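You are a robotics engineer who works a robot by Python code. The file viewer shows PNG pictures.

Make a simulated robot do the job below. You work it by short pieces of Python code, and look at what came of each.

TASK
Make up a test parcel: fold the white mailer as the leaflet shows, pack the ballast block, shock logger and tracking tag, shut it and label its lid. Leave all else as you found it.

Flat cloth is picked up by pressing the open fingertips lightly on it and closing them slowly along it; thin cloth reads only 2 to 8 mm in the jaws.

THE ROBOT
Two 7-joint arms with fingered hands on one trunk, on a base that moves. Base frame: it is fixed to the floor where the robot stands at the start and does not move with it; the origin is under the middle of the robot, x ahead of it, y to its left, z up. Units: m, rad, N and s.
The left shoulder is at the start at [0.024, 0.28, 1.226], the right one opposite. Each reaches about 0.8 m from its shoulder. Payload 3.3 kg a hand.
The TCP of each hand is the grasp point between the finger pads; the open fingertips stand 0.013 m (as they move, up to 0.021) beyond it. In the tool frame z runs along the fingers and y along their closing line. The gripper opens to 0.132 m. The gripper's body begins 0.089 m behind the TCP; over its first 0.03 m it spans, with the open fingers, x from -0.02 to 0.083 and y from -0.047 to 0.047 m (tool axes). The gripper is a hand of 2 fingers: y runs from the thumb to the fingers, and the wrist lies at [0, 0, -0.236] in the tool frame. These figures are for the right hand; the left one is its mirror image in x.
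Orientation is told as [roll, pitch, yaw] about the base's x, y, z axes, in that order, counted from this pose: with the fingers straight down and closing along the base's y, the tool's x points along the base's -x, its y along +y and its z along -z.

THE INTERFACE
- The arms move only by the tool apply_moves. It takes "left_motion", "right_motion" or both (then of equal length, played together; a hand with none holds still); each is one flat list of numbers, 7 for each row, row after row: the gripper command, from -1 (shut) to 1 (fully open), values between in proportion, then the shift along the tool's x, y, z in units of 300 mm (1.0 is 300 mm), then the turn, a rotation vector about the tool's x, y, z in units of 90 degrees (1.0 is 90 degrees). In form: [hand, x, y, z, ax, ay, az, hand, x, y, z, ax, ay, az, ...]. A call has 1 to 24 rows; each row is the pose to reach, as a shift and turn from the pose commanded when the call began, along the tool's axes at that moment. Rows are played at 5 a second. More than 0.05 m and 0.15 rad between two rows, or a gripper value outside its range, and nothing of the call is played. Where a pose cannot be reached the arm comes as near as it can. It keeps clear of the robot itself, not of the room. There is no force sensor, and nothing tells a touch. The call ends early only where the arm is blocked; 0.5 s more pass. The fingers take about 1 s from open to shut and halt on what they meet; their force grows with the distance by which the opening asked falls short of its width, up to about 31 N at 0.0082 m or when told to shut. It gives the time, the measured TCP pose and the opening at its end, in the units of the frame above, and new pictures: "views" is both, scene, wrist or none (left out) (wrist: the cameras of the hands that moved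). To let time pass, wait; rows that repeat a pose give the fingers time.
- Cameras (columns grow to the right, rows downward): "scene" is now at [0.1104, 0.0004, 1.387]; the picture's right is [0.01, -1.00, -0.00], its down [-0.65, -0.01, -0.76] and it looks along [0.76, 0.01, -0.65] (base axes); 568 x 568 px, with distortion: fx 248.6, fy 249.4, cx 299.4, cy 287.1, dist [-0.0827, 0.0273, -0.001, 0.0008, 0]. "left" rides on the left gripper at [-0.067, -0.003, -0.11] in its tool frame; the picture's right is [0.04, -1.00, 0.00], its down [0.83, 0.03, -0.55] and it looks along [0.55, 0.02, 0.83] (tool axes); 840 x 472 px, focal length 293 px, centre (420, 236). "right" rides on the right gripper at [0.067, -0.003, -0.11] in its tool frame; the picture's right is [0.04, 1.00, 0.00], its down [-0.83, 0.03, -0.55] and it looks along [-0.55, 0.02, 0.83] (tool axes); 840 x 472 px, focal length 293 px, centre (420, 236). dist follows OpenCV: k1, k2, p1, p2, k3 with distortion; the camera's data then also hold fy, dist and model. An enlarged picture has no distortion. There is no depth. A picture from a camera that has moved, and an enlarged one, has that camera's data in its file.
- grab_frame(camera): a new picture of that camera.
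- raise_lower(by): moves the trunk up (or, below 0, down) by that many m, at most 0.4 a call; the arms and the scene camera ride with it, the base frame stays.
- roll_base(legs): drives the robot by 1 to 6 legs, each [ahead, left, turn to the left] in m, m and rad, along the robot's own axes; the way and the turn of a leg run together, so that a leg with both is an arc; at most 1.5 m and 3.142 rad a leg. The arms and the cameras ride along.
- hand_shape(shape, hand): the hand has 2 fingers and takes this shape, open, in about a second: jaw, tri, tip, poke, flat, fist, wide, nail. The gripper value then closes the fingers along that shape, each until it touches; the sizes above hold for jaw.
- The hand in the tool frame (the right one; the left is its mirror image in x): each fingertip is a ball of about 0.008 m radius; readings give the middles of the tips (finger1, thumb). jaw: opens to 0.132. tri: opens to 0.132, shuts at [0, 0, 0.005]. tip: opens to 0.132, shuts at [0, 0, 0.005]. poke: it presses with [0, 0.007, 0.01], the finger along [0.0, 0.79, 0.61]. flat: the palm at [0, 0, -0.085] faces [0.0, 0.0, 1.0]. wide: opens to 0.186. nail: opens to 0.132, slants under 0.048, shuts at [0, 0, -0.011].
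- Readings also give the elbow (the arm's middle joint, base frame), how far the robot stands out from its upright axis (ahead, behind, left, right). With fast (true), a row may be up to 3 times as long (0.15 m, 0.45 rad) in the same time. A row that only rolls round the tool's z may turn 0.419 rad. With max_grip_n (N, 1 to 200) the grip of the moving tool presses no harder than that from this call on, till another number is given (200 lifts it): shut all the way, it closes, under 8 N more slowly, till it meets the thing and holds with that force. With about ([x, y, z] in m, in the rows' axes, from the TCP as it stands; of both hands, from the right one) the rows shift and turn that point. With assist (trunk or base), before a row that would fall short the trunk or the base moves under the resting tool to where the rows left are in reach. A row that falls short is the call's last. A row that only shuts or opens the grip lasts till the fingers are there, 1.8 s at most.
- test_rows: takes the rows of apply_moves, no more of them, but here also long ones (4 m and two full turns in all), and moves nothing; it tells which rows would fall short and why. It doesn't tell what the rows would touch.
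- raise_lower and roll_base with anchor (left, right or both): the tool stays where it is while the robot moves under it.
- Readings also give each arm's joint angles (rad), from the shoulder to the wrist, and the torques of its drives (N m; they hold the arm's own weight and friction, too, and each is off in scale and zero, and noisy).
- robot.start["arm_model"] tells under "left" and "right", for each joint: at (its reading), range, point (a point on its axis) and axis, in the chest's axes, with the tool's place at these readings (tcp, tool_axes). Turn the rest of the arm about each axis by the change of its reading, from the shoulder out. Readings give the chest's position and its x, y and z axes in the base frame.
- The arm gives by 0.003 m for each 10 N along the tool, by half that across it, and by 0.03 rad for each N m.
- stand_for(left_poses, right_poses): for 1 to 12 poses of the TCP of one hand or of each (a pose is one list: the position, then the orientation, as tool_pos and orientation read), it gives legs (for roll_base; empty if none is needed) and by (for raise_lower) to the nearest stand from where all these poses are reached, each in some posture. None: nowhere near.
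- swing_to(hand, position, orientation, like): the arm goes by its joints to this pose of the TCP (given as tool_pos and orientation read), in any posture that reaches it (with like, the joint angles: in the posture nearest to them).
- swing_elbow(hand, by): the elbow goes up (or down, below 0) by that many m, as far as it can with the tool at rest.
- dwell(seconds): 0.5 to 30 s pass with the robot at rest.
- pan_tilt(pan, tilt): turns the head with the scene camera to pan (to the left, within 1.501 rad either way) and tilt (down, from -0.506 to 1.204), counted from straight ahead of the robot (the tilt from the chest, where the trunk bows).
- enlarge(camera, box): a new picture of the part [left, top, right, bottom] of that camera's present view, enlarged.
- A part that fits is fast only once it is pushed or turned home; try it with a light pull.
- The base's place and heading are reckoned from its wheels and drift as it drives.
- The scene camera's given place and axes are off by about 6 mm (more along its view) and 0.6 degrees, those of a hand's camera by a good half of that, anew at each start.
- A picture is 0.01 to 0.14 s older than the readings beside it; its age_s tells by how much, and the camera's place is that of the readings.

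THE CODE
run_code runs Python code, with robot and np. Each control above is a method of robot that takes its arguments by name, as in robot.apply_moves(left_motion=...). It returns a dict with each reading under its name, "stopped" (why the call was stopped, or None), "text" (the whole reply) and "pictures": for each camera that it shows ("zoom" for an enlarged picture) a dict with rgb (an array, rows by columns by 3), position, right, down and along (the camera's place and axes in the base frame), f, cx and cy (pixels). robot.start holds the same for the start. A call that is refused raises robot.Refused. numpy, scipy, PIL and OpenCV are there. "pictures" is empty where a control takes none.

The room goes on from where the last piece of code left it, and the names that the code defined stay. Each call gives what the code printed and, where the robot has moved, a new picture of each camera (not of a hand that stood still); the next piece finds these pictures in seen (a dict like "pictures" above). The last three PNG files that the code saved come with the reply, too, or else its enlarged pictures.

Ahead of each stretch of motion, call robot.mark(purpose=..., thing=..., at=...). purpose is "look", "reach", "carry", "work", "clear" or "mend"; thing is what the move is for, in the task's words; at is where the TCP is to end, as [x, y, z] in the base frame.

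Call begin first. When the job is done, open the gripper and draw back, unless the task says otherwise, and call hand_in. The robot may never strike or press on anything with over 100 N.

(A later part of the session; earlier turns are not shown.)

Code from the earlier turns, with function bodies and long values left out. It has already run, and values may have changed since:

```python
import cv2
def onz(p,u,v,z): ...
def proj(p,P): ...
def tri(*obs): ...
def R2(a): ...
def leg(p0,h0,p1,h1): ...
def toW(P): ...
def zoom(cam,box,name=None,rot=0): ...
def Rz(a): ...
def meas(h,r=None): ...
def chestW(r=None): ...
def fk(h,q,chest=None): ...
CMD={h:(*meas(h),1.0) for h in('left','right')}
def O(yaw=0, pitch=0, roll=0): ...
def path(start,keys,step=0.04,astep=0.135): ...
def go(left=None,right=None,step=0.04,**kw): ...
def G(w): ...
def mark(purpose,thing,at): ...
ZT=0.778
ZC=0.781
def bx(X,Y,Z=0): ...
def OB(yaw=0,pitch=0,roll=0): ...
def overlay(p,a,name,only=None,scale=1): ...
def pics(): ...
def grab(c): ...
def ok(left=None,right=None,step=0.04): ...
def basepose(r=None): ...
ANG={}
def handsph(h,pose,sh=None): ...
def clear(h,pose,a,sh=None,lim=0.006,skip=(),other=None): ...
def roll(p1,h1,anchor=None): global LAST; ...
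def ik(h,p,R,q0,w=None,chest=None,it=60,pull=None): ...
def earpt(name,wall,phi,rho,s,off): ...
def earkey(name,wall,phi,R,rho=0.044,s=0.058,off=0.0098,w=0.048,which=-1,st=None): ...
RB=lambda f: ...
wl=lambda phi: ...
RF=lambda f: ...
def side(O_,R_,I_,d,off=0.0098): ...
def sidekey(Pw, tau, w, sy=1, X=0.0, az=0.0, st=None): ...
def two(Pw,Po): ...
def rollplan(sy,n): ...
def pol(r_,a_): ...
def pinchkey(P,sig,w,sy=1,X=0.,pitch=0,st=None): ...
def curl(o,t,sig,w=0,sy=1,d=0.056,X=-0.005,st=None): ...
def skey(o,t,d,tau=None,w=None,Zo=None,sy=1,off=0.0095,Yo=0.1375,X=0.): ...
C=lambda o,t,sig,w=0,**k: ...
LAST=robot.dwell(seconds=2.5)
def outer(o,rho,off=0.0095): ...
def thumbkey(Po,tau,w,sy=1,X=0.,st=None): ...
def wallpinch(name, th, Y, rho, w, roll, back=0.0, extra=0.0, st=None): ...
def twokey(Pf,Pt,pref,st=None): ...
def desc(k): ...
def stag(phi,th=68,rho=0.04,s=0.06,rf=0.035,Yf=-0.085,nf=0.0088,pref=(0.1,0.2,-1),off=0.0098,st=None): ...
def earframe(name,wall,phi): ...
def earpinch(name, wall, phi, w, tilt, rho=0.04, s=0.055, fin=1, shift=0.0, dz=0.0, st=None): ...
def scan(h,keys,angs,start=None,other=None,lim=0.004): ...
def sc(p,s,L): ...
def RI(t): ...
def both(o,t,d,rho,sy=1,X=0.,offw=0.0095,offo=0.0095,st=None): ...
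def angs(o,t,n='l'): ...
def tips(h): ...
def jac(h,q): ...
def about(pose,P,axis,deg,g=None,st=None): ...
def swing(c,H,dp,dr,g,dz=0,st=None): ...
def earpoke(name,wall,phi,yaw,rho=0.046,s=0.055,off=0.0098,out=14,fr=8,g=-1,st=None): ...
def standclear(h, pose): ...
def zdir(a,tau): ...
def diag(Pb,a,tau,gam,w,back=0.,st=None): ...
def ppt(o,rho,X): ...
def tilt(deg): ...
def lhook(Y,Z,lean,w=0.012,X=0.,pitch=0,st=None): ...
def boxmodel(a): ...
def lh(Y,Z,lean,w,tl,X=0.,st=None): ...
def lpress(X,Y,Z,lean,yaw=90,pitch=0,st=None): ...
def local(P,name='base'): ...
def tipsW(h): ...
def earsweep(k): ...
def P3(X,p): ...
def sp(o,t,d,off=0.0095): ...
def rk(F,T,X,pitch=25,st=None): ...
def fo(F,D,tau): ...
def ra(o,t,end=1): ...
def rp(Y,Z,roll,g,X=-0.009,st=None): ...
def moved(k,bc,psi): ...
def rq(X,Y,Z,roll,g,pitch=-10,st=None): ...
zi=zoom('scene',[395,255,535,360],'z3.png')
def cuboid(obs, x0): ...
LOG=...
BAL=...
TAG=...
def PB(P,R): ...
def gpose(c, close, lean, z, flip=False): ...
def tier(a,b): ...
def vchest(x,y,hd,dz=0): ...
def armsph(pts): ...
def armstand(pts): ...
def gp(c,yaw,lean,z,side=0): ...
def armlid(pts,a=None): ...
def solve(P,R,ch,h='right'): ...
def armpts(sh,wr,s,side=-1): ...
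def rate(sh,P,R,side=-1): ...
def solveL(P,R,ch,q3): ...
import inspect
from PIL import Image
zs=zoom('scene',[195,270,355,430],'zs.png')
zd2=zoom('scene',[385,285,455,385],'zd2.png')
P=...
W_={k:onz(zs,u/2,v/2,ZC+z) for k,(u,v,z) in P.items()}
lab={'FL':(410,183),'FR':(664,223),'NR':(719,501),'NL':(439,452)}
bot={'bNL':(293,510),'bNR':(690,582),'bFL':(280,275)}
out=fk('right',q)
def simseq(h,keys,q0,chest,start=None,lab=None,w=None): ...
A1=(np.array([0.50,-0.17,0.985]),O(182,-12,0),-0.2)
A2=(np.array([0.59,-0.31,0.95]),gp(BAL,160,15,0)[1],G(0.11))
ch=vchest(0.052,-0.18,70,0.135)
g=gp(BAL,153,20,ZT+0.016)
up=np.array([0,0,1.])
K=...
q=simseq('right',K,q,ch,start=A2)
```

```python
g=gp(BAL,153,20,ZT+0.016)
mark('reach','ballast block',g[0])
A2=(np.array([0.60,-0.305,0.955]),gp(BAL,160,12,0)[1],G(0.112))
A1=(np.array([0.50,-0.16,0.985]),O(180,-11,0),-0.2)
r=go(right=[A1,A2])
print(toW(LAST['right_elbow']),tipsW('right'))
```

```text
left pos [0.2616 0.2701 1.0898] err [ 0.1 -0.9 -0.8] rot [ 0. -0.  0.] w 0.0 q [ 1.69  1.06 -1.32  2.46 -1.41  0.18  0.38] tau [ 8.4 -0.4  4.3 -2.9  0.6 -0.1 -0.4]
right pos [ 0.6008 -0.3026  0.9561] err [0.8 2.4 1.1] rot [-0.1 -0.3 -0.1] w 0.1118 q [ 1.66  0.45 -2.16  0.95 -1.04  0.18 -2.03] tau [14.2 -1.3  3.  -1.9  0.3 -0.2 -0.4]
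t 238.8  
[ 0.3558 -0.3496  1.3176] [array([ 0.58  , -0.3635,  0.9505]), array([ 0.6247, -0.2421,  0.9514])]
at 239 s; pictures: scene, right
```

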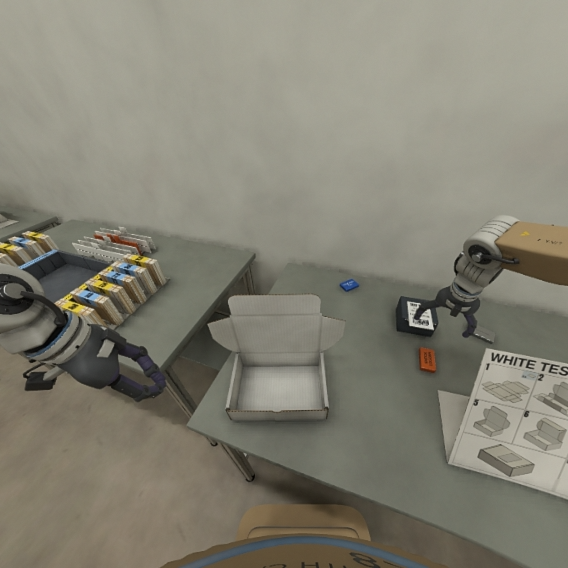

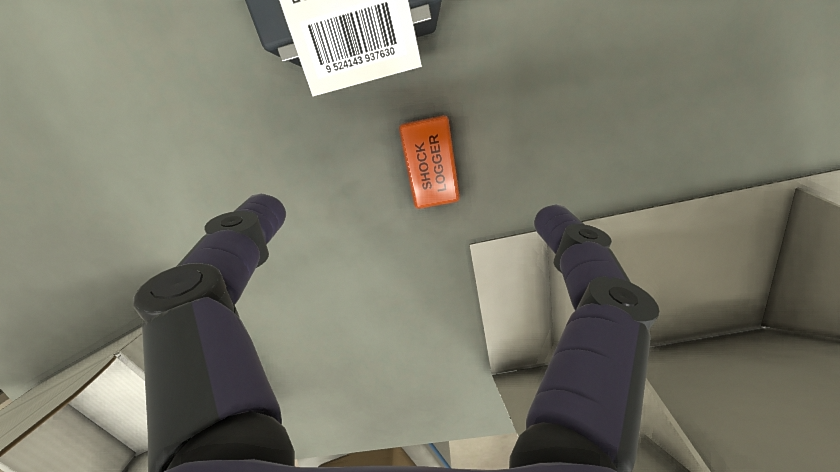

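```python
wa=grab('right'); 
zl=zoom('right',[270,0,500,230],'zl.png')
im=Image.open('zl.png'); print(im.size); im.resize((im.width*2,im.height*2),Image.BICUBIC).save('zl.png')
zbox=zoom('scene',[200,285,356,441],'zbox.png')
p0,h0=basepose()
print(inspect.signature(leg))
L_=leg(p0,h0,np.array([0.052,-0.18]),np.radians(70)); print(L_)
a,l,t=L_
p=p0.copy();h=h0
for i in range(100):
    p=p+R2(h+t/200)@np.array([a,l])/100; h+=t/100
    if i%10==9: print(p.round(3),np.degrees(h).round(1),'edge dist',((0.237+0.141*p[1]-p[0])/1.01).round(3))
```

```text
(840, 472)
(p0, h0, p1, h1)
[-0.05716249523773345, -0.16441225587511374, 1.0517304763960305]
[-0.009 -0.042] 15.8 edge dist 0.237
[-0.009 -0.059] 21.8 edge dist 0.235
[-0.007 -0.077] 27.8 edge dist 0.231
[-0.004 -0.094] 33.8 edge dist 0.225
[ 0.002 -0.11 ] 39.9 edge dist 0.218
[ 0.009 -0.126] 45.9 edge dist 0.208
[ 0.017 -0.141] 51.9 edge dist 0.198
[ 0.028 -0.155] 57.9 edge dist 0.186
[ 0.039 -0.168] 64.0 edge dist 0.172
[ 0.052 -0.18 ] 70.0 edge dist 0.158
at 239 s; pictures: zl.png, zbox.png
```

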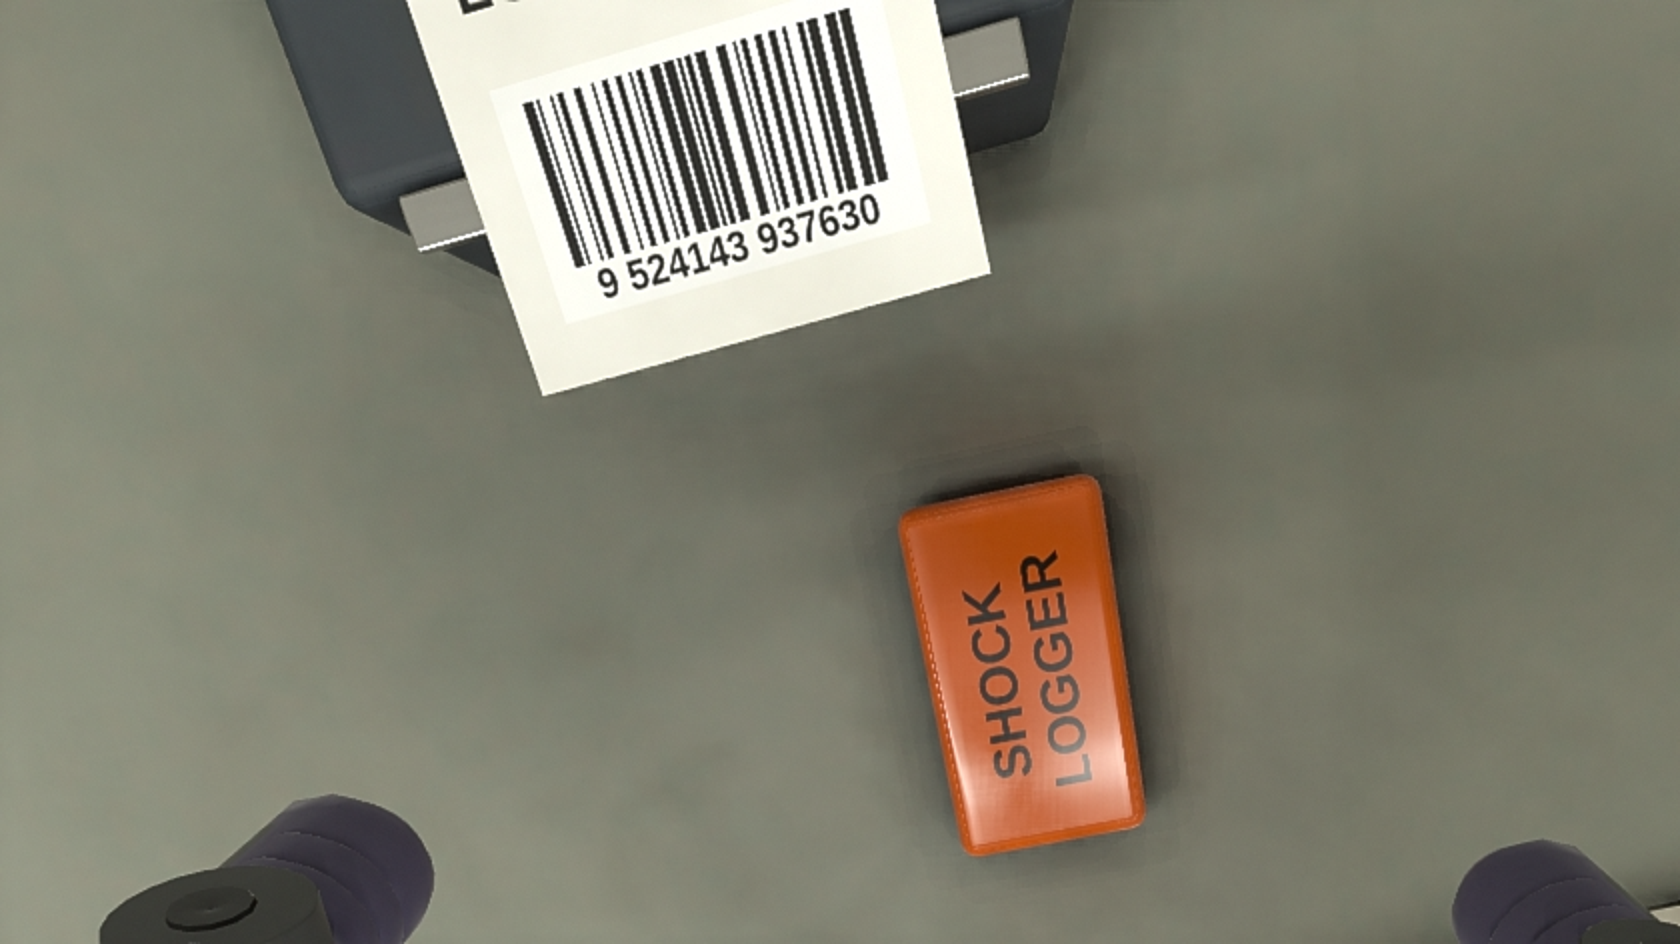

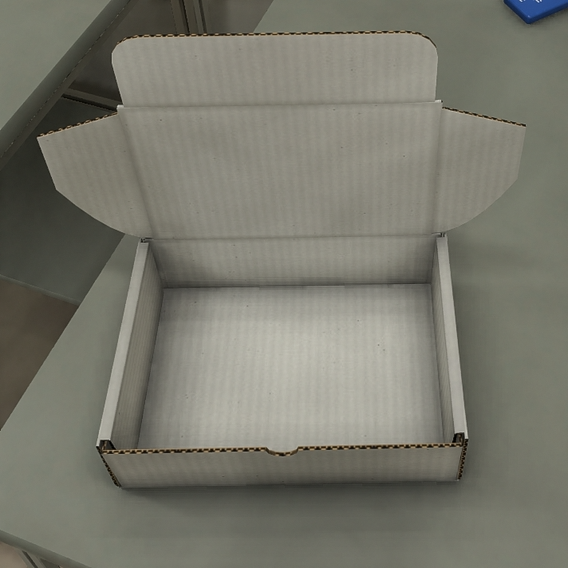

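```python
NL=tri((zd2,439/2,452/2),(zl,543/2,396/2)); NR=tri((zd2,719/2,501/2),(zl,991/2,272/2))
print(NL,NR)
print('bar',tri((zd2,388/2,389/2),(zl,419/2,251/2)),tri((zd2,748/2,448/2),(zl,1029/2,77/2)))
print('logger',[onz(zl,u/2,v/2,ZT+0.016).round(4) for u,v in((897,518),(1100,478),(1146,826),(966,860))])
r=roll(np.array([0.052,-0.18]),np.radians(70),anchor='right')
print(toW(LAST['right_elbow']),LAST['stands out'],chestW())
```

```text
(array([ 0.6754, -0.2562,  0.8641]), [0.0025, 0.0025]) (array([ 0.67  , -0.33  ,  0.8646]), [0.0033, 0.0033])
bar (array([ 0.6998, -0.2462,  0.8623]), [0.0024, 0.0024]) (array([ 0.692 , -0.3428,  0.8647]), [0.0032, 0.0032])
logger [array([ 0.6433, -0.2974,  0.794 ]), array([ 0.6374, -0.342 ,  0.794 ]), array([ 0.5596, -0.3313,  0.794 ]), array([ 0.5649, -0.2876,  0.794 ])]
base (array([ 0.0569, -0.1761]), 1.2120000000000002)
left pos [-0.0588  0.1969  1.0911] err [0. 0. 0.] rot [0. 0. 0.] w 0.0 q [ 1.64  1.05 -1.28  2.44 -1.43  0.16  0.36] tau [ 8.8  0.7  4.6 -2.4  0.6  0.  -0.3]
right pos [ 0.6023 -0.3061  0.9545] err [0. 0. 0.] rot [0. 0. 0.] w 0.1118 q [ 1.66  2.19 -1.91  2.38 -1.45 -0.44 -1.38] tau [-3.9 -0.8  4.2  1.2  0.1 -0.2 -0.4]
t 247.8  
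[ 0.5127 -0.4804  1.2932] [0.353, 0.287, 0.584, 0.614] (array([ 0.0632, -0.1731,  1.3134]), array([[ 0.3476, -0.9376,  0.0032],
       [ 0.9376,  0.3476,  0.0064],
       [-0.0071,  0.0007,  1.    ]]))
at 248 s; pictures: scene, left
```

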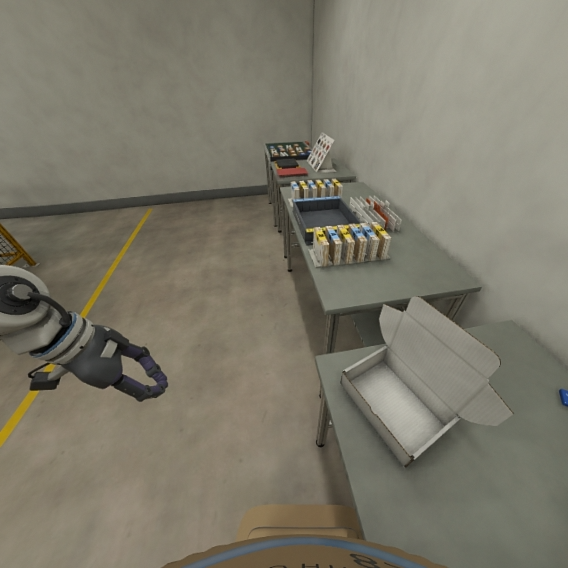

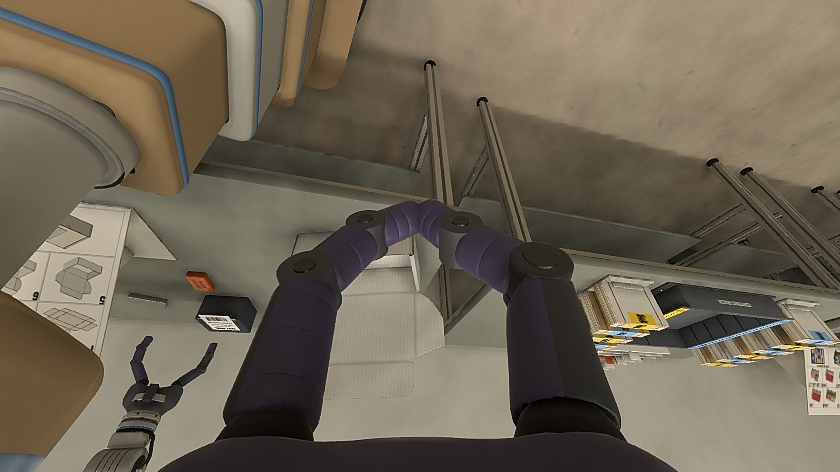

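```python
mark('look','ballast block',meas('right')[0])
r=robot.pan_tilt(pan=-1.15,tilt=0.9); LAST=r
s=grab('scene'); wb=grab('right')
def drawcub(p,c,img,scale=1,col=(255,0,0)):
    cx,cy,yw,L,W,H=c
    pts=np.array([[cx,cy,0]])+np.array([[a*L/2,b*W/2,0] for a,b in((1,1),(1,-1),(-1,-1),(-1,1))])@Rz(yw).T
    for z in(ZT+H,):
        uv=proj(p,pts+[0,0,z])*scale+(scale-1)/2
        cv2.polylines(img,[np.round(uv*16).astype(np.int32)],True,col,1,cv2.LINE_AA,4)
    return img
def showitems(p,name,scale=1):
    img=cv2.resize(p['rgb'],None,fx=scale,fy=scale,interpolation=cv2.INTER_CUBIC).copy()
    for c in(LOG,BAL,TAG):
        if (np.r_[c[:2],ZT]-p['position'])@p['along']>0.03: drawcub(p,c,img,scale,(0,255,0))
    Image.fromarray(img).save(name)
overlay(s,ANG,'ov.png',scale=2)
showitems(wb,'wb.png',2); showitems(s,'s.png',2)
```

```text
at 250 s; pictures: scene, ov.png, wb.png, s.png
```

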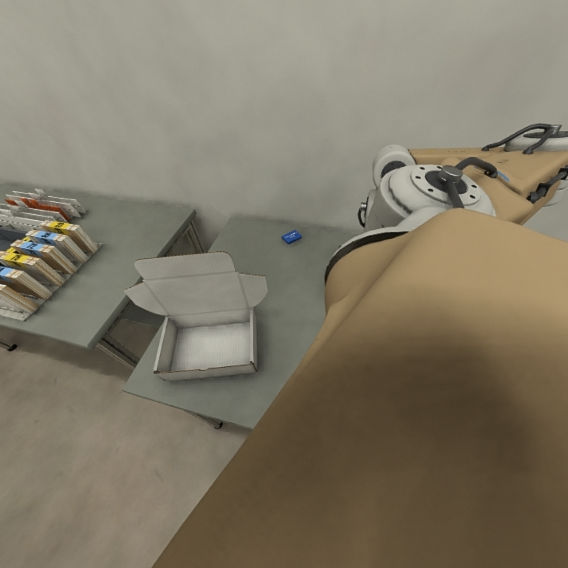

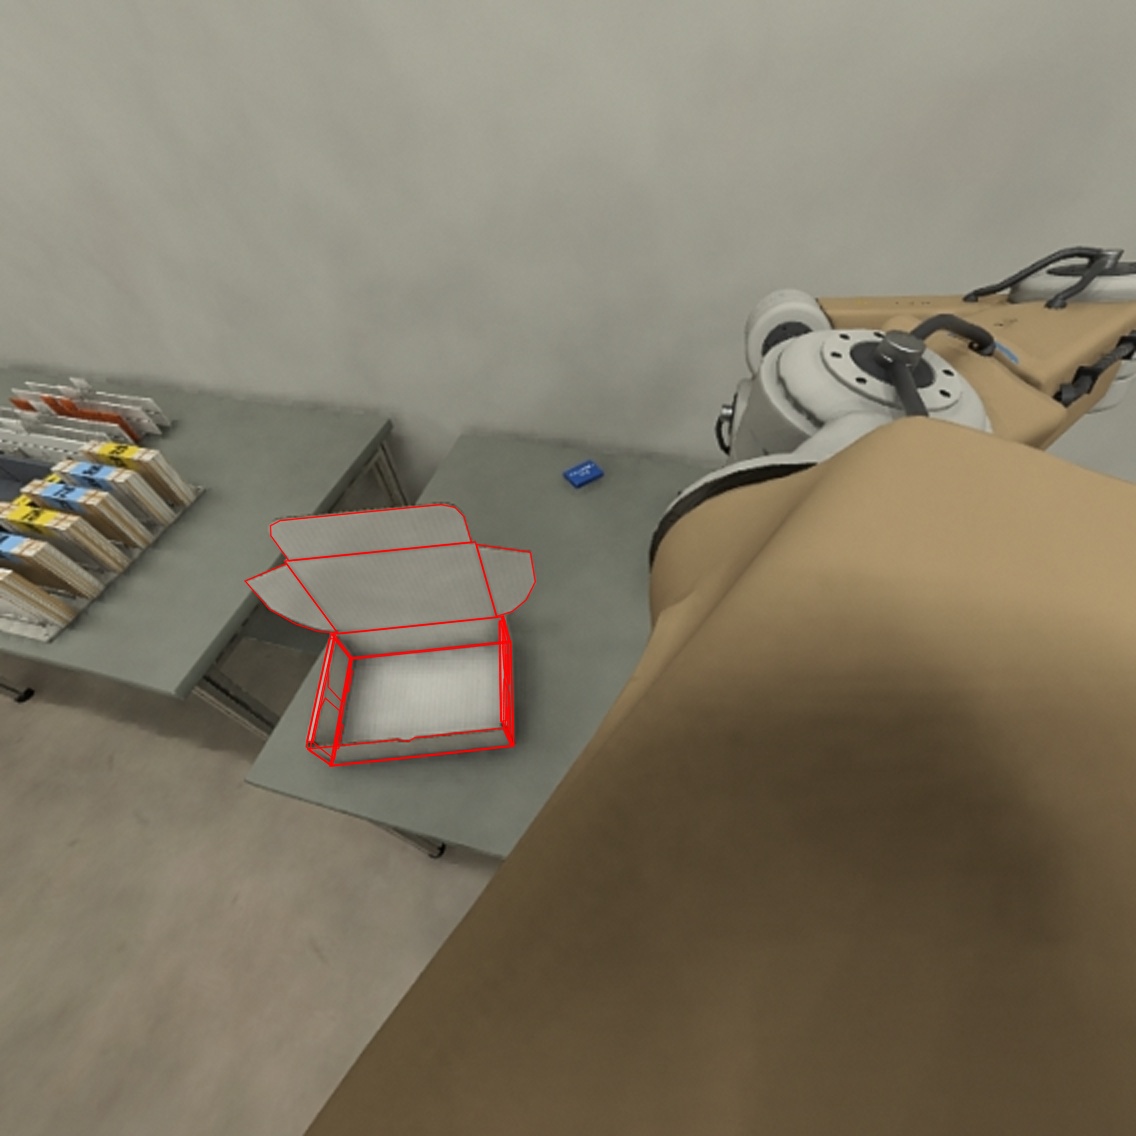

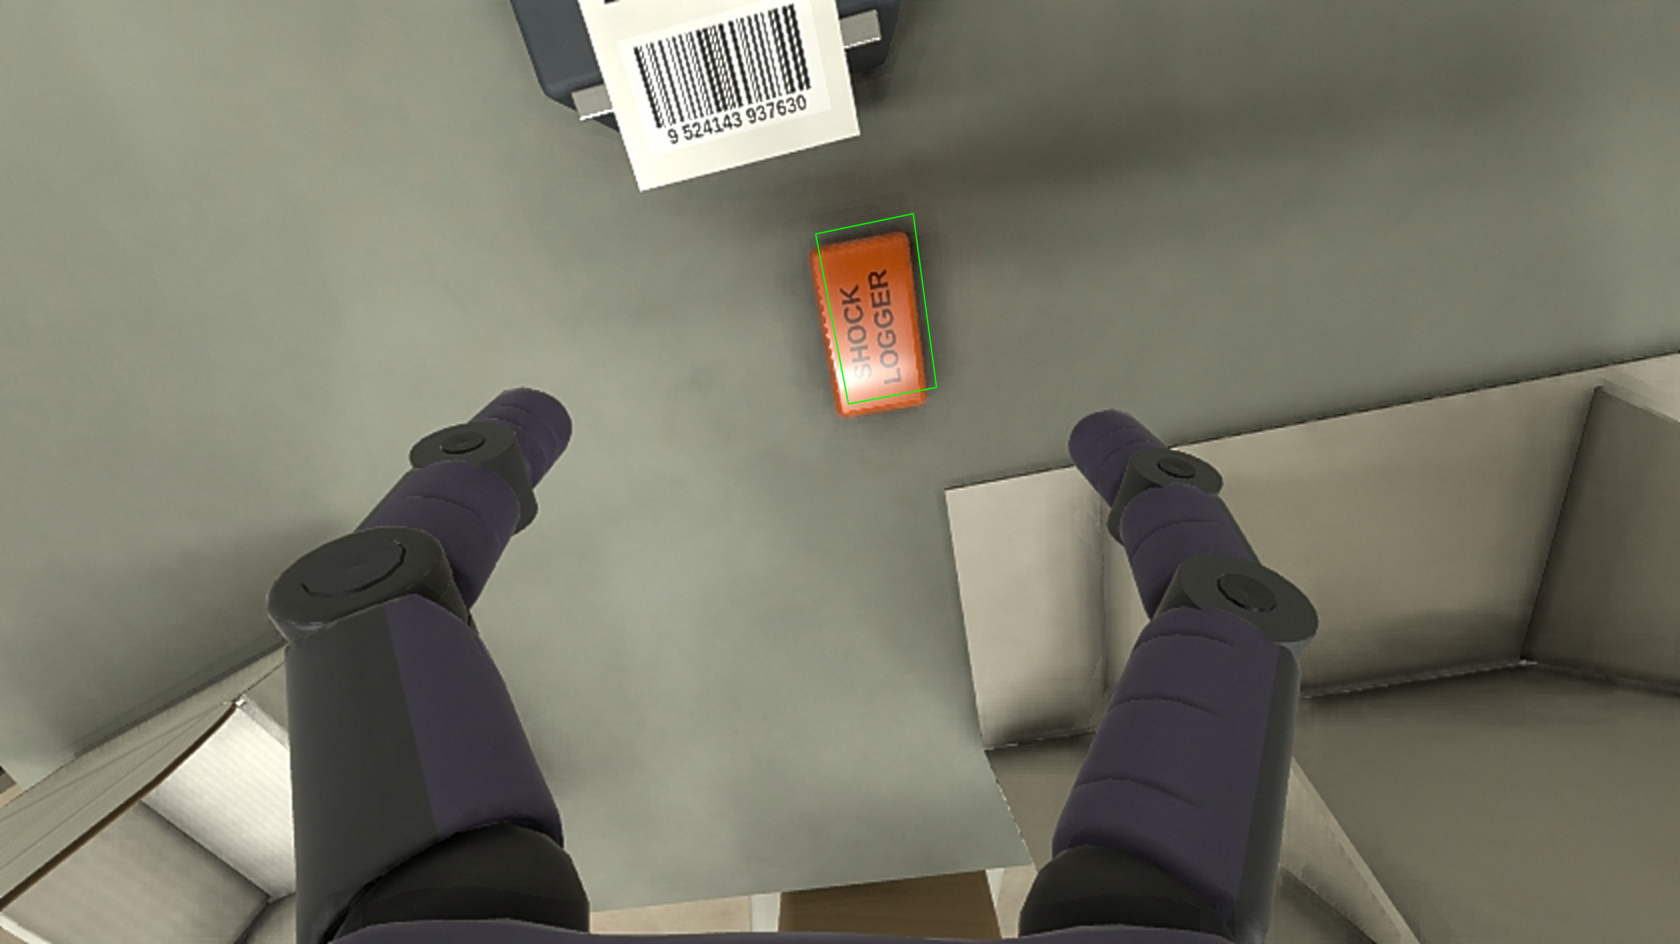

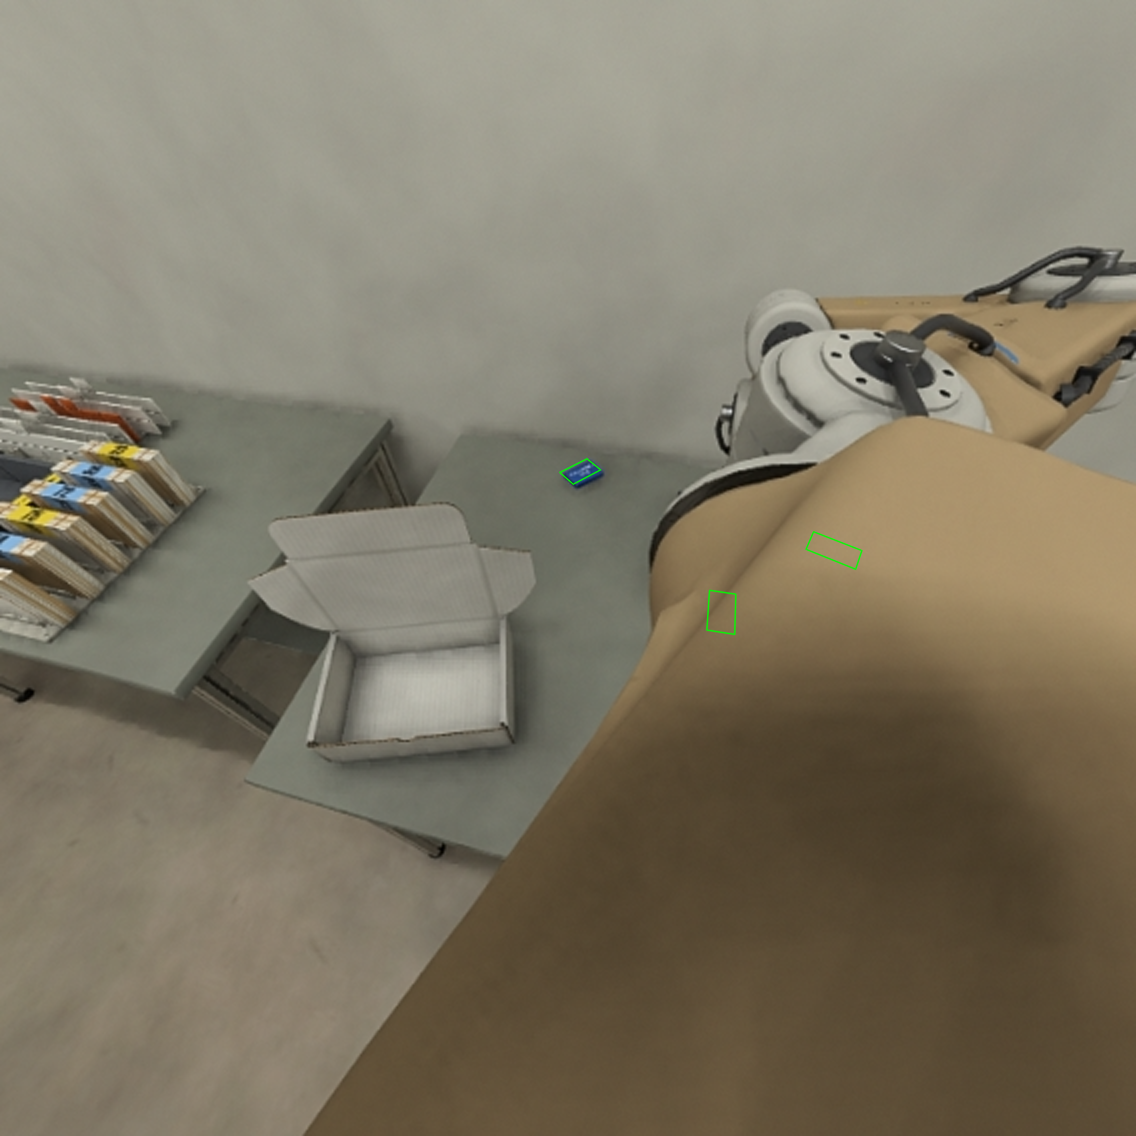

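```python
g=gp(BAL,153,20,ZT+0.016)
mark('reach','ballast block',g[0])
pre=(g[0]-0.06*g[1][:,2]+np.array([0,0,0.005]),g[1],G(0.112))
mid=(np.array([0.68,-0.44,0.93]),gp(BAL,156,17,0)[1],G(0.112))
print(ok(right=[mid,pre,(g[0],g[1],G(0.112))]))
r=go(right=[mid,pre])
print(toW(LAST['right_elbow']),tipsW('right'))
wb=grab('right'); showitems(wb,'wb.png',2)
q,e,a,pts=ik('right',*meas('right'),np.array(LAST['right_joint angles'])); print(armstand(pts))
```

```text
True
left pos [-0.0582  0.1942  1.0918] err [ 0.6 -2.6  0.7] rot [0. 0. 0.] w 0.0 q [ 1.64  1.05 -1.28  2.44 -1.44  0.16  0.36] tau [ 8.8  0.1  4.3 -2.5  0.6 -0.1 -0.3]
right pos [ 0.7385 -0.5323  0.8583] err [ 0.7  2.  -1.8] rot [-0.1  0.2  0.2] w 0.1118 q [ 1.7   2.3  -2.33  1.29 -0.65 -0.14 -2.42] tau [-7.3 -2.7  3.8 -0.8  0.4 -0.3 -0.3]
t 252.2  
[ 0.4841 -0.4988  1.27  ] [array([ 0.7113, -0.5906,  0.8532]), array([ 0.7699, -0.4753,  0.8536])]
0.146
at 252 s; pictures: scene, right, wb.png
```

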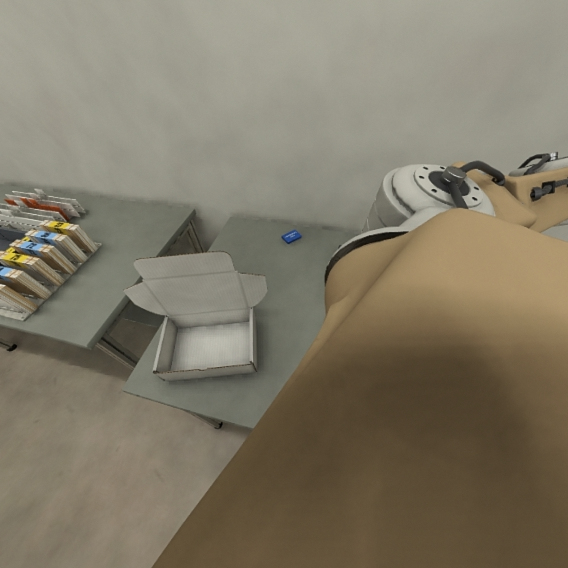

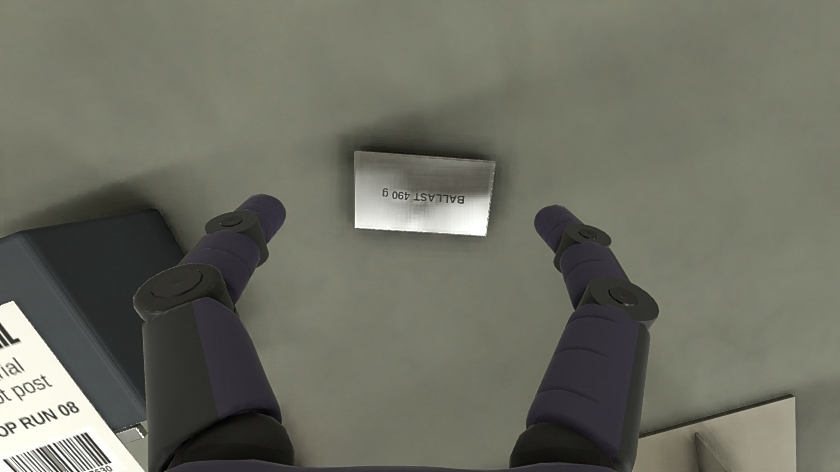

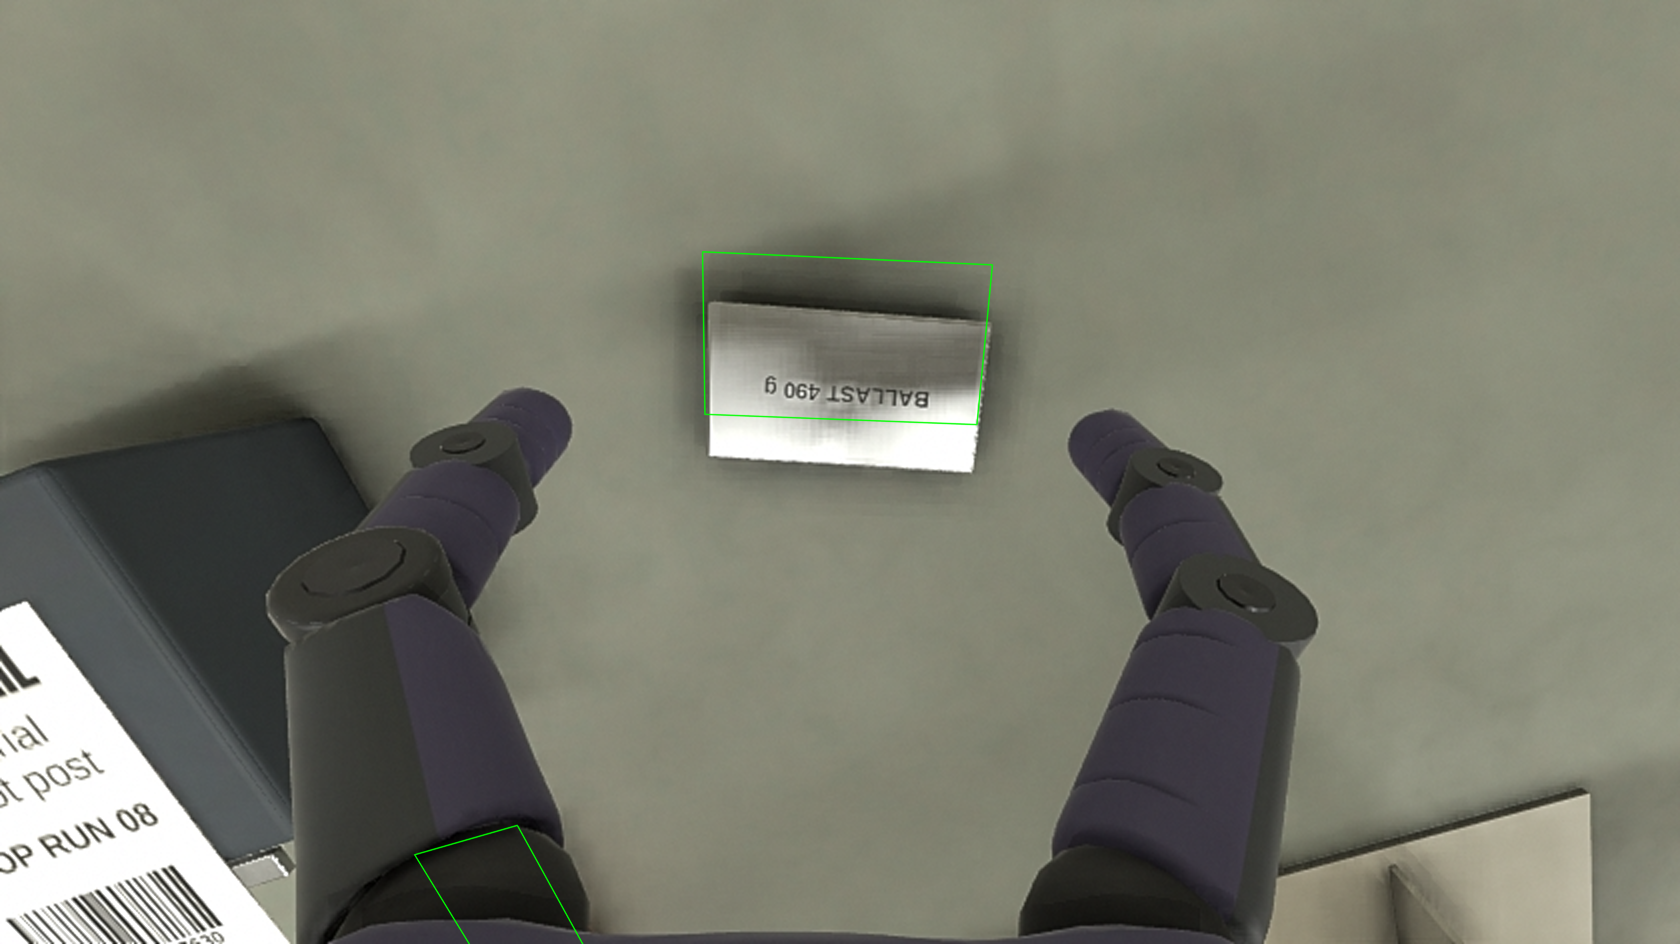

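```python
C=np.array([onz(wb,(u-0.5)/2,(v-0.5)/2,ZT+0.014) for u,v in((708,302),(991,323),(973,472),(709,457))])
print(C.round(4),C.mean(0).round(4),[np.linalg.norm(C[i]-C[(i+1)%4]).round(4) for i in range(4)])
d=(C[0]-C[3]+C[1]-C[2]); print(np.degrees(np.arctan2(d[1],d[0])))
d=(C[0]-C[1]+C[3]-C[2]); print(np.degrees(np.arctan2(d[1],d[0]))-90)
print([proj(wb,t)*2+0.5 for t in tipsW('right')], LAST['right_fingertips'])
# tip model over widths
for w in(0.112,0.1,0.09,0.07,0.044,0.02,0.0):
    hs=handsph('right',(np.zeros(3),np.eye(3),G(w)))
    print(w,[ (x if not isinstance(x,np.ndarray) else x.shape) for x in hs][:1] if False else '', end=' ')
    try:
        P_,r_,n_=hs
        i=[j for j,n in enumerate(n_) if n.endswith('tip')]; print([(n_[j],np.round(P_[j],4)) for j in i])
    except Exception as e: print(type(hs),e, hs[:2])
```

```text
ay([[ 0.    ,  0.0382, -0.0823],
       [ 0.    ,  0.0445, -0.0715],
       [ 0.    ,  0.0508, -0.0608],
       [ 0.    ,  0.057 , -0.05  ],
       [ 0.    ,  0.0555, -0.0418],
       [ 0.    ,  0.054 , -0.0335],
       [ 0.    ,  0.0525, -0.0253],
       [ 0.    ,  0.051 , -0.017 ],
       [ 0.    ,  0.049 , -0.0115],
       [ 0.    ,  0.047 , -0.006 ],
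       [ 0.    ,  0.045 , -0.0005],
       [ 0.    ,  0.043 ,  0.005 ],
       [ 0.    , -0.0382, -0.0823],
       [ 0.    , -0.0445, -0.0715],
       [ 0.    , -0.0508, -0.0608],
       [ 0.    , -0.057 , -0.05  ],
       [ 0.    , -0.0555, -0.0418],
       [ 0.    , -0.054 , -0.0335],
       [ 0.    , -0.0525, -0.0253],
       [ 0.    , -0.051 , -0.017 ],
       [ 0.    , -0.049 , -0.0115],
       [ 0.    , -0.047 , -0.006 ],
       [ 0.    , -0.045 , -0.0005],
       [ 0.    , -0.043 ,  0.005 ],
       [ 0.    , -0.026 , -0.108 ],
       [ 0.    , -0.026 , -0.122 ],
       [ 0.    , -0.026 , -0.138 ],
       [ 0.    , -0.0087, -0.108 ],
       [ 0.    , -0.0087, -0.122 ],
       [ 0.    , -0.0087, -0.138 ],
       [ 0.    ,  0.0087, -0.108 ],
       [ 0.    ,  0.0087, -0.122 ],
       [ 0.    ,  0.0087, -0.138 ],
       [ 0.    ,  0.026 , -0.108 ],
       [ 0.    ,  0.026 , -0.122 ],
       [ 0.    ,  0.026 , -0.138 ],
       [ 0.    ,  0.    , -0.16  ],
       [ 0.    ,  0.    , -0.18  ],
       [ 0.    ,  0.    , -0.21  ],
       [ 0.    ,  0.    , -0.24  ],
       [ 0.    ,  0.    , -0.27  ],
       [ 0.04  ,  0.    , -0.105 ],
       [ 0.04  ,  0.    , -0.118 ],
       [ 0.055 ,  0.    , -0.105 ],
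       [ 0.055 ,  0.    , -0.118 ],
       [ 0.068 ,  0.    , -0.105 ],
       [ 0.068 ,  0.    , -0.118 ]]))
0.044  <class 'tuple'> 'numpy.float64' object has no attribute 'endswith' (['fp', 'fp', 'fp', 'fp', 'fm', 'fm', 'fm', 'fm', 'fd', 'fd', 'ftip', 'ftip', 'tp', 'tp', 'tp', 'tp', 'tm', 'tm', 'tm', 'tm', 'td', 'td', 'ttip', 'ttip', 'palm', 'palm', 'palm', 'palm', 'palm', 'palm', 'palm', 'palm', 'palm', 'palm', 'palm', 'palm', 'neck', 'neck', 'wrist', 'wrist', 'wrist', 'cam', 'cam', 'cam', 'cam', 'cam', 'cam'], array([[ 0.    ,  0.0366, -0.0813],
       [ 0.    ,  0.0411, -0.0696],
       [ 0.    ,  0.0457, -0.0579],
       [ 0.    ,  0.0503, -0.0461],
       [ 0.    ,  0.0476, -0.0384],
       [ 0.    ,  0.0449, -0.0306],
       [ 0.    ,  0.0421, -0.0228],
       [ 0.    ,  0.0394, -0.0151],
       [ 0.    ,  0.0372, -0.0101],
       [ 0.    ,  0.035 , -0.005 ],
       [ 0.    ,  0.0327, -0.    ],
       [ 0.    ,  0.0305,  0.005 ],
       [ 0.    , -0.0366, -0.0813],
       [ 0.    , -0.0411, -0.0696],
       [ 0.    , -0.0457, -0.0579],
       [ 0.    , -0.0503, -0.0461],
       [ 0.    , -0.0476, -0.0384],
       [ 0.    , -0.0449, -0.0306],
       [ 0.    , -0.0421, -0.0228],
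       [ 0.    , -0.0394, -0.0151],
       [ 0.    , -0.0372, -0.0101],
       [ 0.    , -0.035 , -0.005 ],
       [ 0.    , -0.0327, -0.    ],
       [ 0.    , -0.0305,  0.005 ],
       [ 0.    , -0.026 , -0.108 ],
       [ 0.    , -0.026 , -0.122 ],
       [ 0.    , -0.026 , -0.138 ],
       [ 0.    , -0.0087, -0.108 ],
       [ 0.    , -0.0087, -0.122 ],
       [ 0.    , -0.0087, -0.138 ],
       [ 0.    ,  0.0087, -0.108 ],
       [ 0.    ,  0.0087, -0.122 ],
       [ 0.    ,  0.0087, -0.138 ],
       [ 0.    ,  0.026 , -0.108 ],
       [ 0.    ,  0.026 , -0.122 ],
       [ 0.    ,  0.026 , -0.138 ],
       [ 0.    ,  0.    , -0.16  ],
       [ 0.    ,  0.    , -0.18  ],
       [ 0.    ,  0.    , -0.21  ],
       [ 0.    ,  0.    , -0.24  ],
       [ 0.    ,  0.    , -0.27  ],
       [ 0.04  ,  0.    , -0.105 ],
       [ 0.04  ,  0.    , -0.118 ],
       [ 0.055 ,  0.    , -0.105 ],
       [ 0.055 ,  0.    , -0.118 ],
       [ 0.068 ,  0.    , -0.105 ],
       [ 0.068 ,  0.    , -0.118 ]]))
0.02  <class 'tuple'> 'numpy.float64' object has no attribute 'endswith' (['fp', 'fp', 'fp', 'fp', 'fm', 'fm', 'fm', 'fm', 'fd', 'fd', 'ftip', 'ftip', 'tp', 'tp', 'tp', 'tp', 'tm', 'tm', 'tm', 'tm', 'td', 'td', 'ttip', 'ttip', 'palm', 'palm', 'palm', 'palm', 'palm', 'palm', 'palm', 'palm', 'palm', 'palm', 'palm', 'palm', 'neck', 'neck', 'wrist', 'wrist', 'wrist', 'cam', 'cam', 'cam', 'cam', 'cam', 'cam'], array([[ 0.    ,  0.0349, -0.0808],
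       [ 0.    ,  0.0378, -0.0687],
       [ 0.    ,  0.0407, -0.0565],
       [ 0.    ,  0.0436, -0.0444],
       [ 0.    ,  0.0399, -0.037 ],
       [ 0.    ,  0.0362, -0.0297],
       [ 0.    ,  0.0325, -0.0223],
       [ 0.    ,  0.0288, -0.015 ],
       [ 0.    ,  0.0261, -0.0101],
       [ 0.    ,  0.0233, -0.0053],
       [ 0.    ,  0.0205, -0.0004],
       [ 0.    ,  0.0177,  0.0045],
       [ 0.    , -0.0349, -0.0808],
       [ 0.    , -0.0378, -0.0687],
       [ 0.    , -0.0407, -0.0565],
       [ 0.    , -0.0436, -0.0444],
       [ 0.    , -0.0399, -0.037 ],
       [ 0.    , -0.0362, -0.0297],
       [ 0.    , -0.0325, -0.0223],
       [ 0.    , -0.0288, -0.015 ],
       [ 0.    , -0.0261, -0.0101],
       [ 0.    , -0.0233, -0.0053],
       [ 0.    , -0.0205, -0.0004],
       [ 0.    , -0.0177,  0.0045],
       [ 0.    , -0.026 , -0.108 ],
       [ 0.    , -0.026 , -0.122 ],
       [ 0.    , -0.026 , -0.138 ],
       [ 0.    , -0.0087, -0.108 ],
       [ 0.    , -0.0087, -0.122 ],
       [ 0.    , -0.0087, -0.138 ],
       [ 0.    ,  0.0087, -0.108 ],
       [ 0.    ,  0.0087, -0.122 ],
       [ 0.    ,  0.0087, -0.138 ],
       [ 0.    ,  0.026 , -0.108 ],
       [ 0.    ,  0.026 , -0.122 ],
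       [ 0.    ,  0.026 , -0.138 ],
       [ 0.    ,  0.    , -0.16  ],
       [ 0.    ,  0.    , -0.18  ],
       [ 0.    ,  0.    , -0.21  ],
       [ 0.    ,  0.    , -0.24  ],
       [ 0.    ,  0.    , -0.27  ],
       [ 0.04  ,  0.    , -0.105 ],
       [ 0.04  ,  0.    , -0.118 ],
       [ 0.055 ,  0.    , -0.105 ],
       [ 0.055 ,  0.    , -0.118 ],
       [ 0.068 ,  0.    , -0.105 ],
       [ 0.068 ,  0.    , -0.118 ]]))
0.0  <class 'tuple'> 'numpy.float64' object has no attribute 'endswith' (['fp', 'fp', 'fp', 'fp', 'fm', 'fm', 'fm', 'fm', 'fd', 'fd', 'ftip', 'ftip', 'tp', 'tp', 'tp', 'tp', 'tm', 'tm', 'tm', 'tm', 'td', 'td', 'ttip', 'ttip', 'palm', 'palm', 'palm', 'palm', 'palm', 'palm', 'palm', 'palm', 'palm', 'palm', 'palm', 'palm', 'neck', 'neck', 'wrist', 'wrist', 'wrist', 'cam', 'cam', 'cam', 'cam', 'cam', 'cam'], array([[ 0.    ,  0.0335, -0.0805],
       [ 0.    ,  0.035 , -0.068 ],
       [ 0.    ,  0.0365, -0.0555],
       [ 0.    ,  0.038 , -0.043 ],
       [ 0.    ,  0.0335, -0.036 ],
       [ 0.    ,  0.029 , -0.029 ],
       [ 0.    ,  0.0245, -0.022 ],
       [ 0.    ,  0.02  , -0.015 ],
       [ 0.    ,  0.0168, -0.0102],
       [ 0.    ,  0.0135, -0.0055],
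       [ 0.    ,  0.0103, -0.0007],
       [ 0.    ,  0.007 ,  0.004 ],
       [ 0.    , -0.0335, -0.0805],
       [ 0.    , -0.035 , -0.068 ],
       [ 0.    , -0.0365, -0.0555],
       [ 0.    , -0.038 , -0.043 ],
       [ 0.    , -0.0335, -0.036 ],
       [ 0.    , -0.029 , -0.029 ],
       [ 0.    , -0.0245, -0.022 ],
       [ 0.    , -0.02  , -0.015 ],
       [ 0.    , -0.0168, -0.0102],
       [ 0.    , -0.0135, -0.0055],
       [ 0.    , -0.0103, -0.0007],
       [ 0.    , -0.007 ,  0.004 ],
       [ 0.    , -0.026 , -0.108 ],
       [ 0.    , -0.026 , -0.122 ],
       [ 0.    , -0.026 , -0.138 ],
       [ 0.    , -0.0087, -0.108 ],
       [ 0.    , -0.0087, -0.122 ],
       [ 0.    , -0.0087, -0.138 ],
       [ 0.    ,  0.0087, -0.108 ],
       [ 0.    ,  0.0087, -0.122 ],
       [ 0.    ,  0.0087, -0.138 ],
       [ 0.    ,  0.026 , -0.108 ],
       [ 0.    ,  0.026 , -0.122 ],
       [ 0.    ,  0.026 , -0.138 ],
       [ 0.    ,  0.    , -0.16  ],
       [ 0.    ,  0.    , -0.18  ],
       [ 0.    ,  0.    , -0.21  ],
       [ 0.    ,  0.    , -0.24  ],
       [ 0.    ,  0.    , -0.27  ],
       [ 0.04  ,  0.    , -0.105 ],
       [ 0.04  ,  0.    , -0.118 ],
       [ 0.055 ,  0.    , -0.105 ],
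       [ 0.055 ,  0.    , -0.118 ],
       [ 0.068 ,  0.    , -0.105 ],
       [ 0.068 ,  0.    , -0.118 ]]))
at 252 s; pictures: none, as the robot has not moved
```

```python
print(C.mean(0).round(4),[np.linalg.norm(C[i]-C[(i+1)%4]).round(4) for i in range(4)])
d=(C[0]-C[3]+C[1]-C[2]); print(np.degrees(np.arctan2(d[1],d[0])))
d=(C[0]-C[1]+C[3]-C[2]); print(np.degrees(np.arctan2(d[1],d[0]))-90)
print([(proj(wb,t)*2+0.5).round(1) for t in tipsW('right')], LAST['right_fingertips'])
```

```text
[ 0.7428 -0.5382  0.792 ] [np.float64(0.0904), np.float64(0.0493), np.float64(0.0896), np.float64(0.0501)]
-27.72123179168115
-28.365253112025698
[array([1115. ,  447.9]), array([549.6, 426.9])] [[0.0001, 0.0643, 0.0057], [0.0006, -0.065, 0.005]]
at 252 s; pictures: none, as the robot has not moved
```

```python
ytool=CMD['right'][1][:,1]
BAL[:3]=[0.7428+0.003*ytool[0],-0.5382+0.003*ytool[1],-28]
g=gp(BAL,152,20,ZT+0.0100)
mark('reach','ballast block',g[0])
k1=(g[0]-0.02*g[1][:,2],g[1],G(0.110),0.03)
k2=(g[0],g[1],G(0.104),0.012)
r=go(right=[k1,k2])
print(tipsW('right'))
r=go(right=[(g[0],g[1],-1)])
print(tipsW('right'),LAST['right_fingertips'])
```

```text
left pos [-0.0602  0.1945  1.0897] err [-1.4 -2.4 -1.4] rot [0.1 0.  0.1] w 0.0 q [ 1.63  1.05 -1.28  2.44 -1.43  0.16  0.36] tau [ 8.4  0.1  4.2 -2.4  0.6 -0.1 -0.4]
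right pos [ 0.7393 -0.5371  0.7947] err [-0.6  3.   2. ] rot [-0.4 -0.   0.3] w 0.0984 q [ 2.04  2.3  -2.58  0.99 -0.58 -0.13 -2.58] tau [-6.6 -5.2  1.8 -0.4 -0.2 -0.1 -0.2]
t 253.5  
[array([ 0.7151, -0.5872,  0.79  ]), array([ 0.7676, -0.4868,  0.79  ])]
left pos [-0.0599  0.1941  1.0899] err [-1.2 -2.8 -1.2] rot [0.1 0.  0.1] w 0.0 q [ 1.64  1.05 -1.28  2.44 -1.43  0.16  0.36] tau [ 8.6  0.4  4.4 -2.6  0.6 -0.1 -0.3]
right pos [ 0.7378 -0.5383  0.7953] err [-2.1  1.8  2.6] rot [-0.3 -0.1  0.2] w 0.0912 q [ 2.04  2.3  -2.58  0.99 -0.57 -0.13 -2.58] tau [-5.6 -6.3  3.2  0.8  0.5  0.5 -0.4]
t 254.4  
[array([ 0.7131, -0.5867,  0.7908]), array([ 0.7651, -0.4902,  0.7901])] [[-0.001, 0.0543, 0.0047], [-0.0001, -0.0553, 0.0052]]
at 254 s; pictures: scene, right
```

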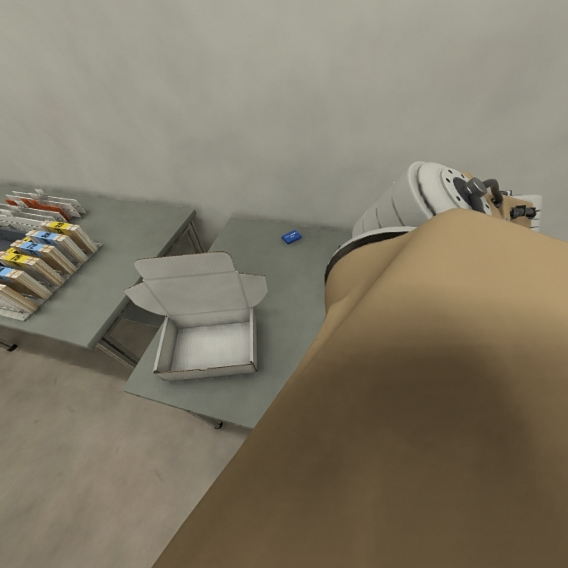

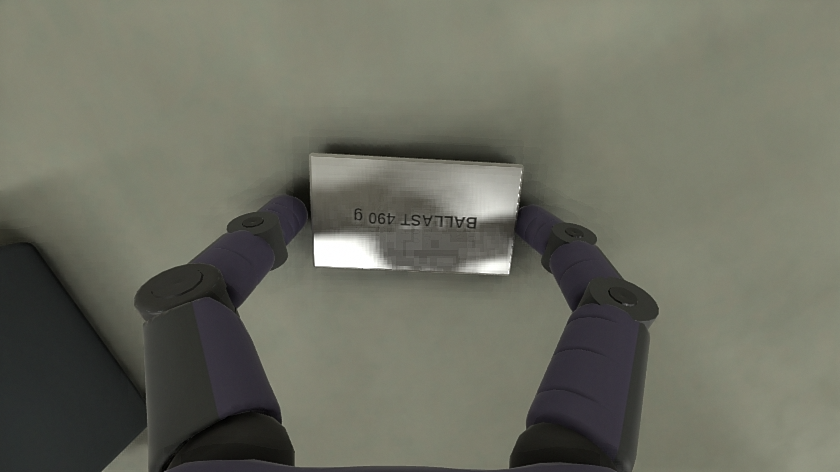

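```python
wc=grab('right'); zc=zoom('right',[250,130,590,320],'zc.png')
im=Image.open('zc.png'); im.resize((im.width*2,im.height*2),Image.BICUBIC).save('zc.png')
for z in(0.788,0.792,0.796,0.80):
    C0=np.array([onz(wb,(u-0.5)/2,(v-0.5)/2,z) for u,v in((708,302),(991,323),(973,472),(709,457))])
    C1=np.array([onz(wc,u,v,z) for u,v in((309.5,153),(523,165),(509.5,274.5),(314,267))])
    f=lambda C:[float(np.linalg.norm(C[i]-C[(i+1)%4]).round(4)) for i in range(4)]
    print(z,f(C0),f(C1),C0.mean(0).round(4),C1.mean(0).round(4))
```

```text
0.788 [0.0923, 0.0503, 0.0914, 0.0512] [0.0927, 0.0509, 0.0927, 0.0516] [ 0.7424 -0.5382  0.788 ] [ 0.7415 -0.5385  0.788 ]
0.792 [0.0904, 0.0493, 0.0896, 0.0501] [0.0899, 0.0494, 0.0899, 0.0501] [ 0.7428 -0.5382  0.792 ] [ 0.7421 -0.5388  0.792 ]
0.796 [0.0885, 0.0483, 0.0877, 0.0491] [0.0871, 0.0478, 0.0871, 0.0485] [ 0.7433 -0.5383  0.796 ] [ 0.7427 -0.5391  0.796 ]
0.8 [0.0866, 0.0473, 0.0859, 0.0481] [0.0842, 0.0463, 0.0842, 0.0469] [ 0.7437 -0.5384  0.8   ] [ 0.7433 -0.5394  0.8   ]
at 254 s; pictures: zc.png
```

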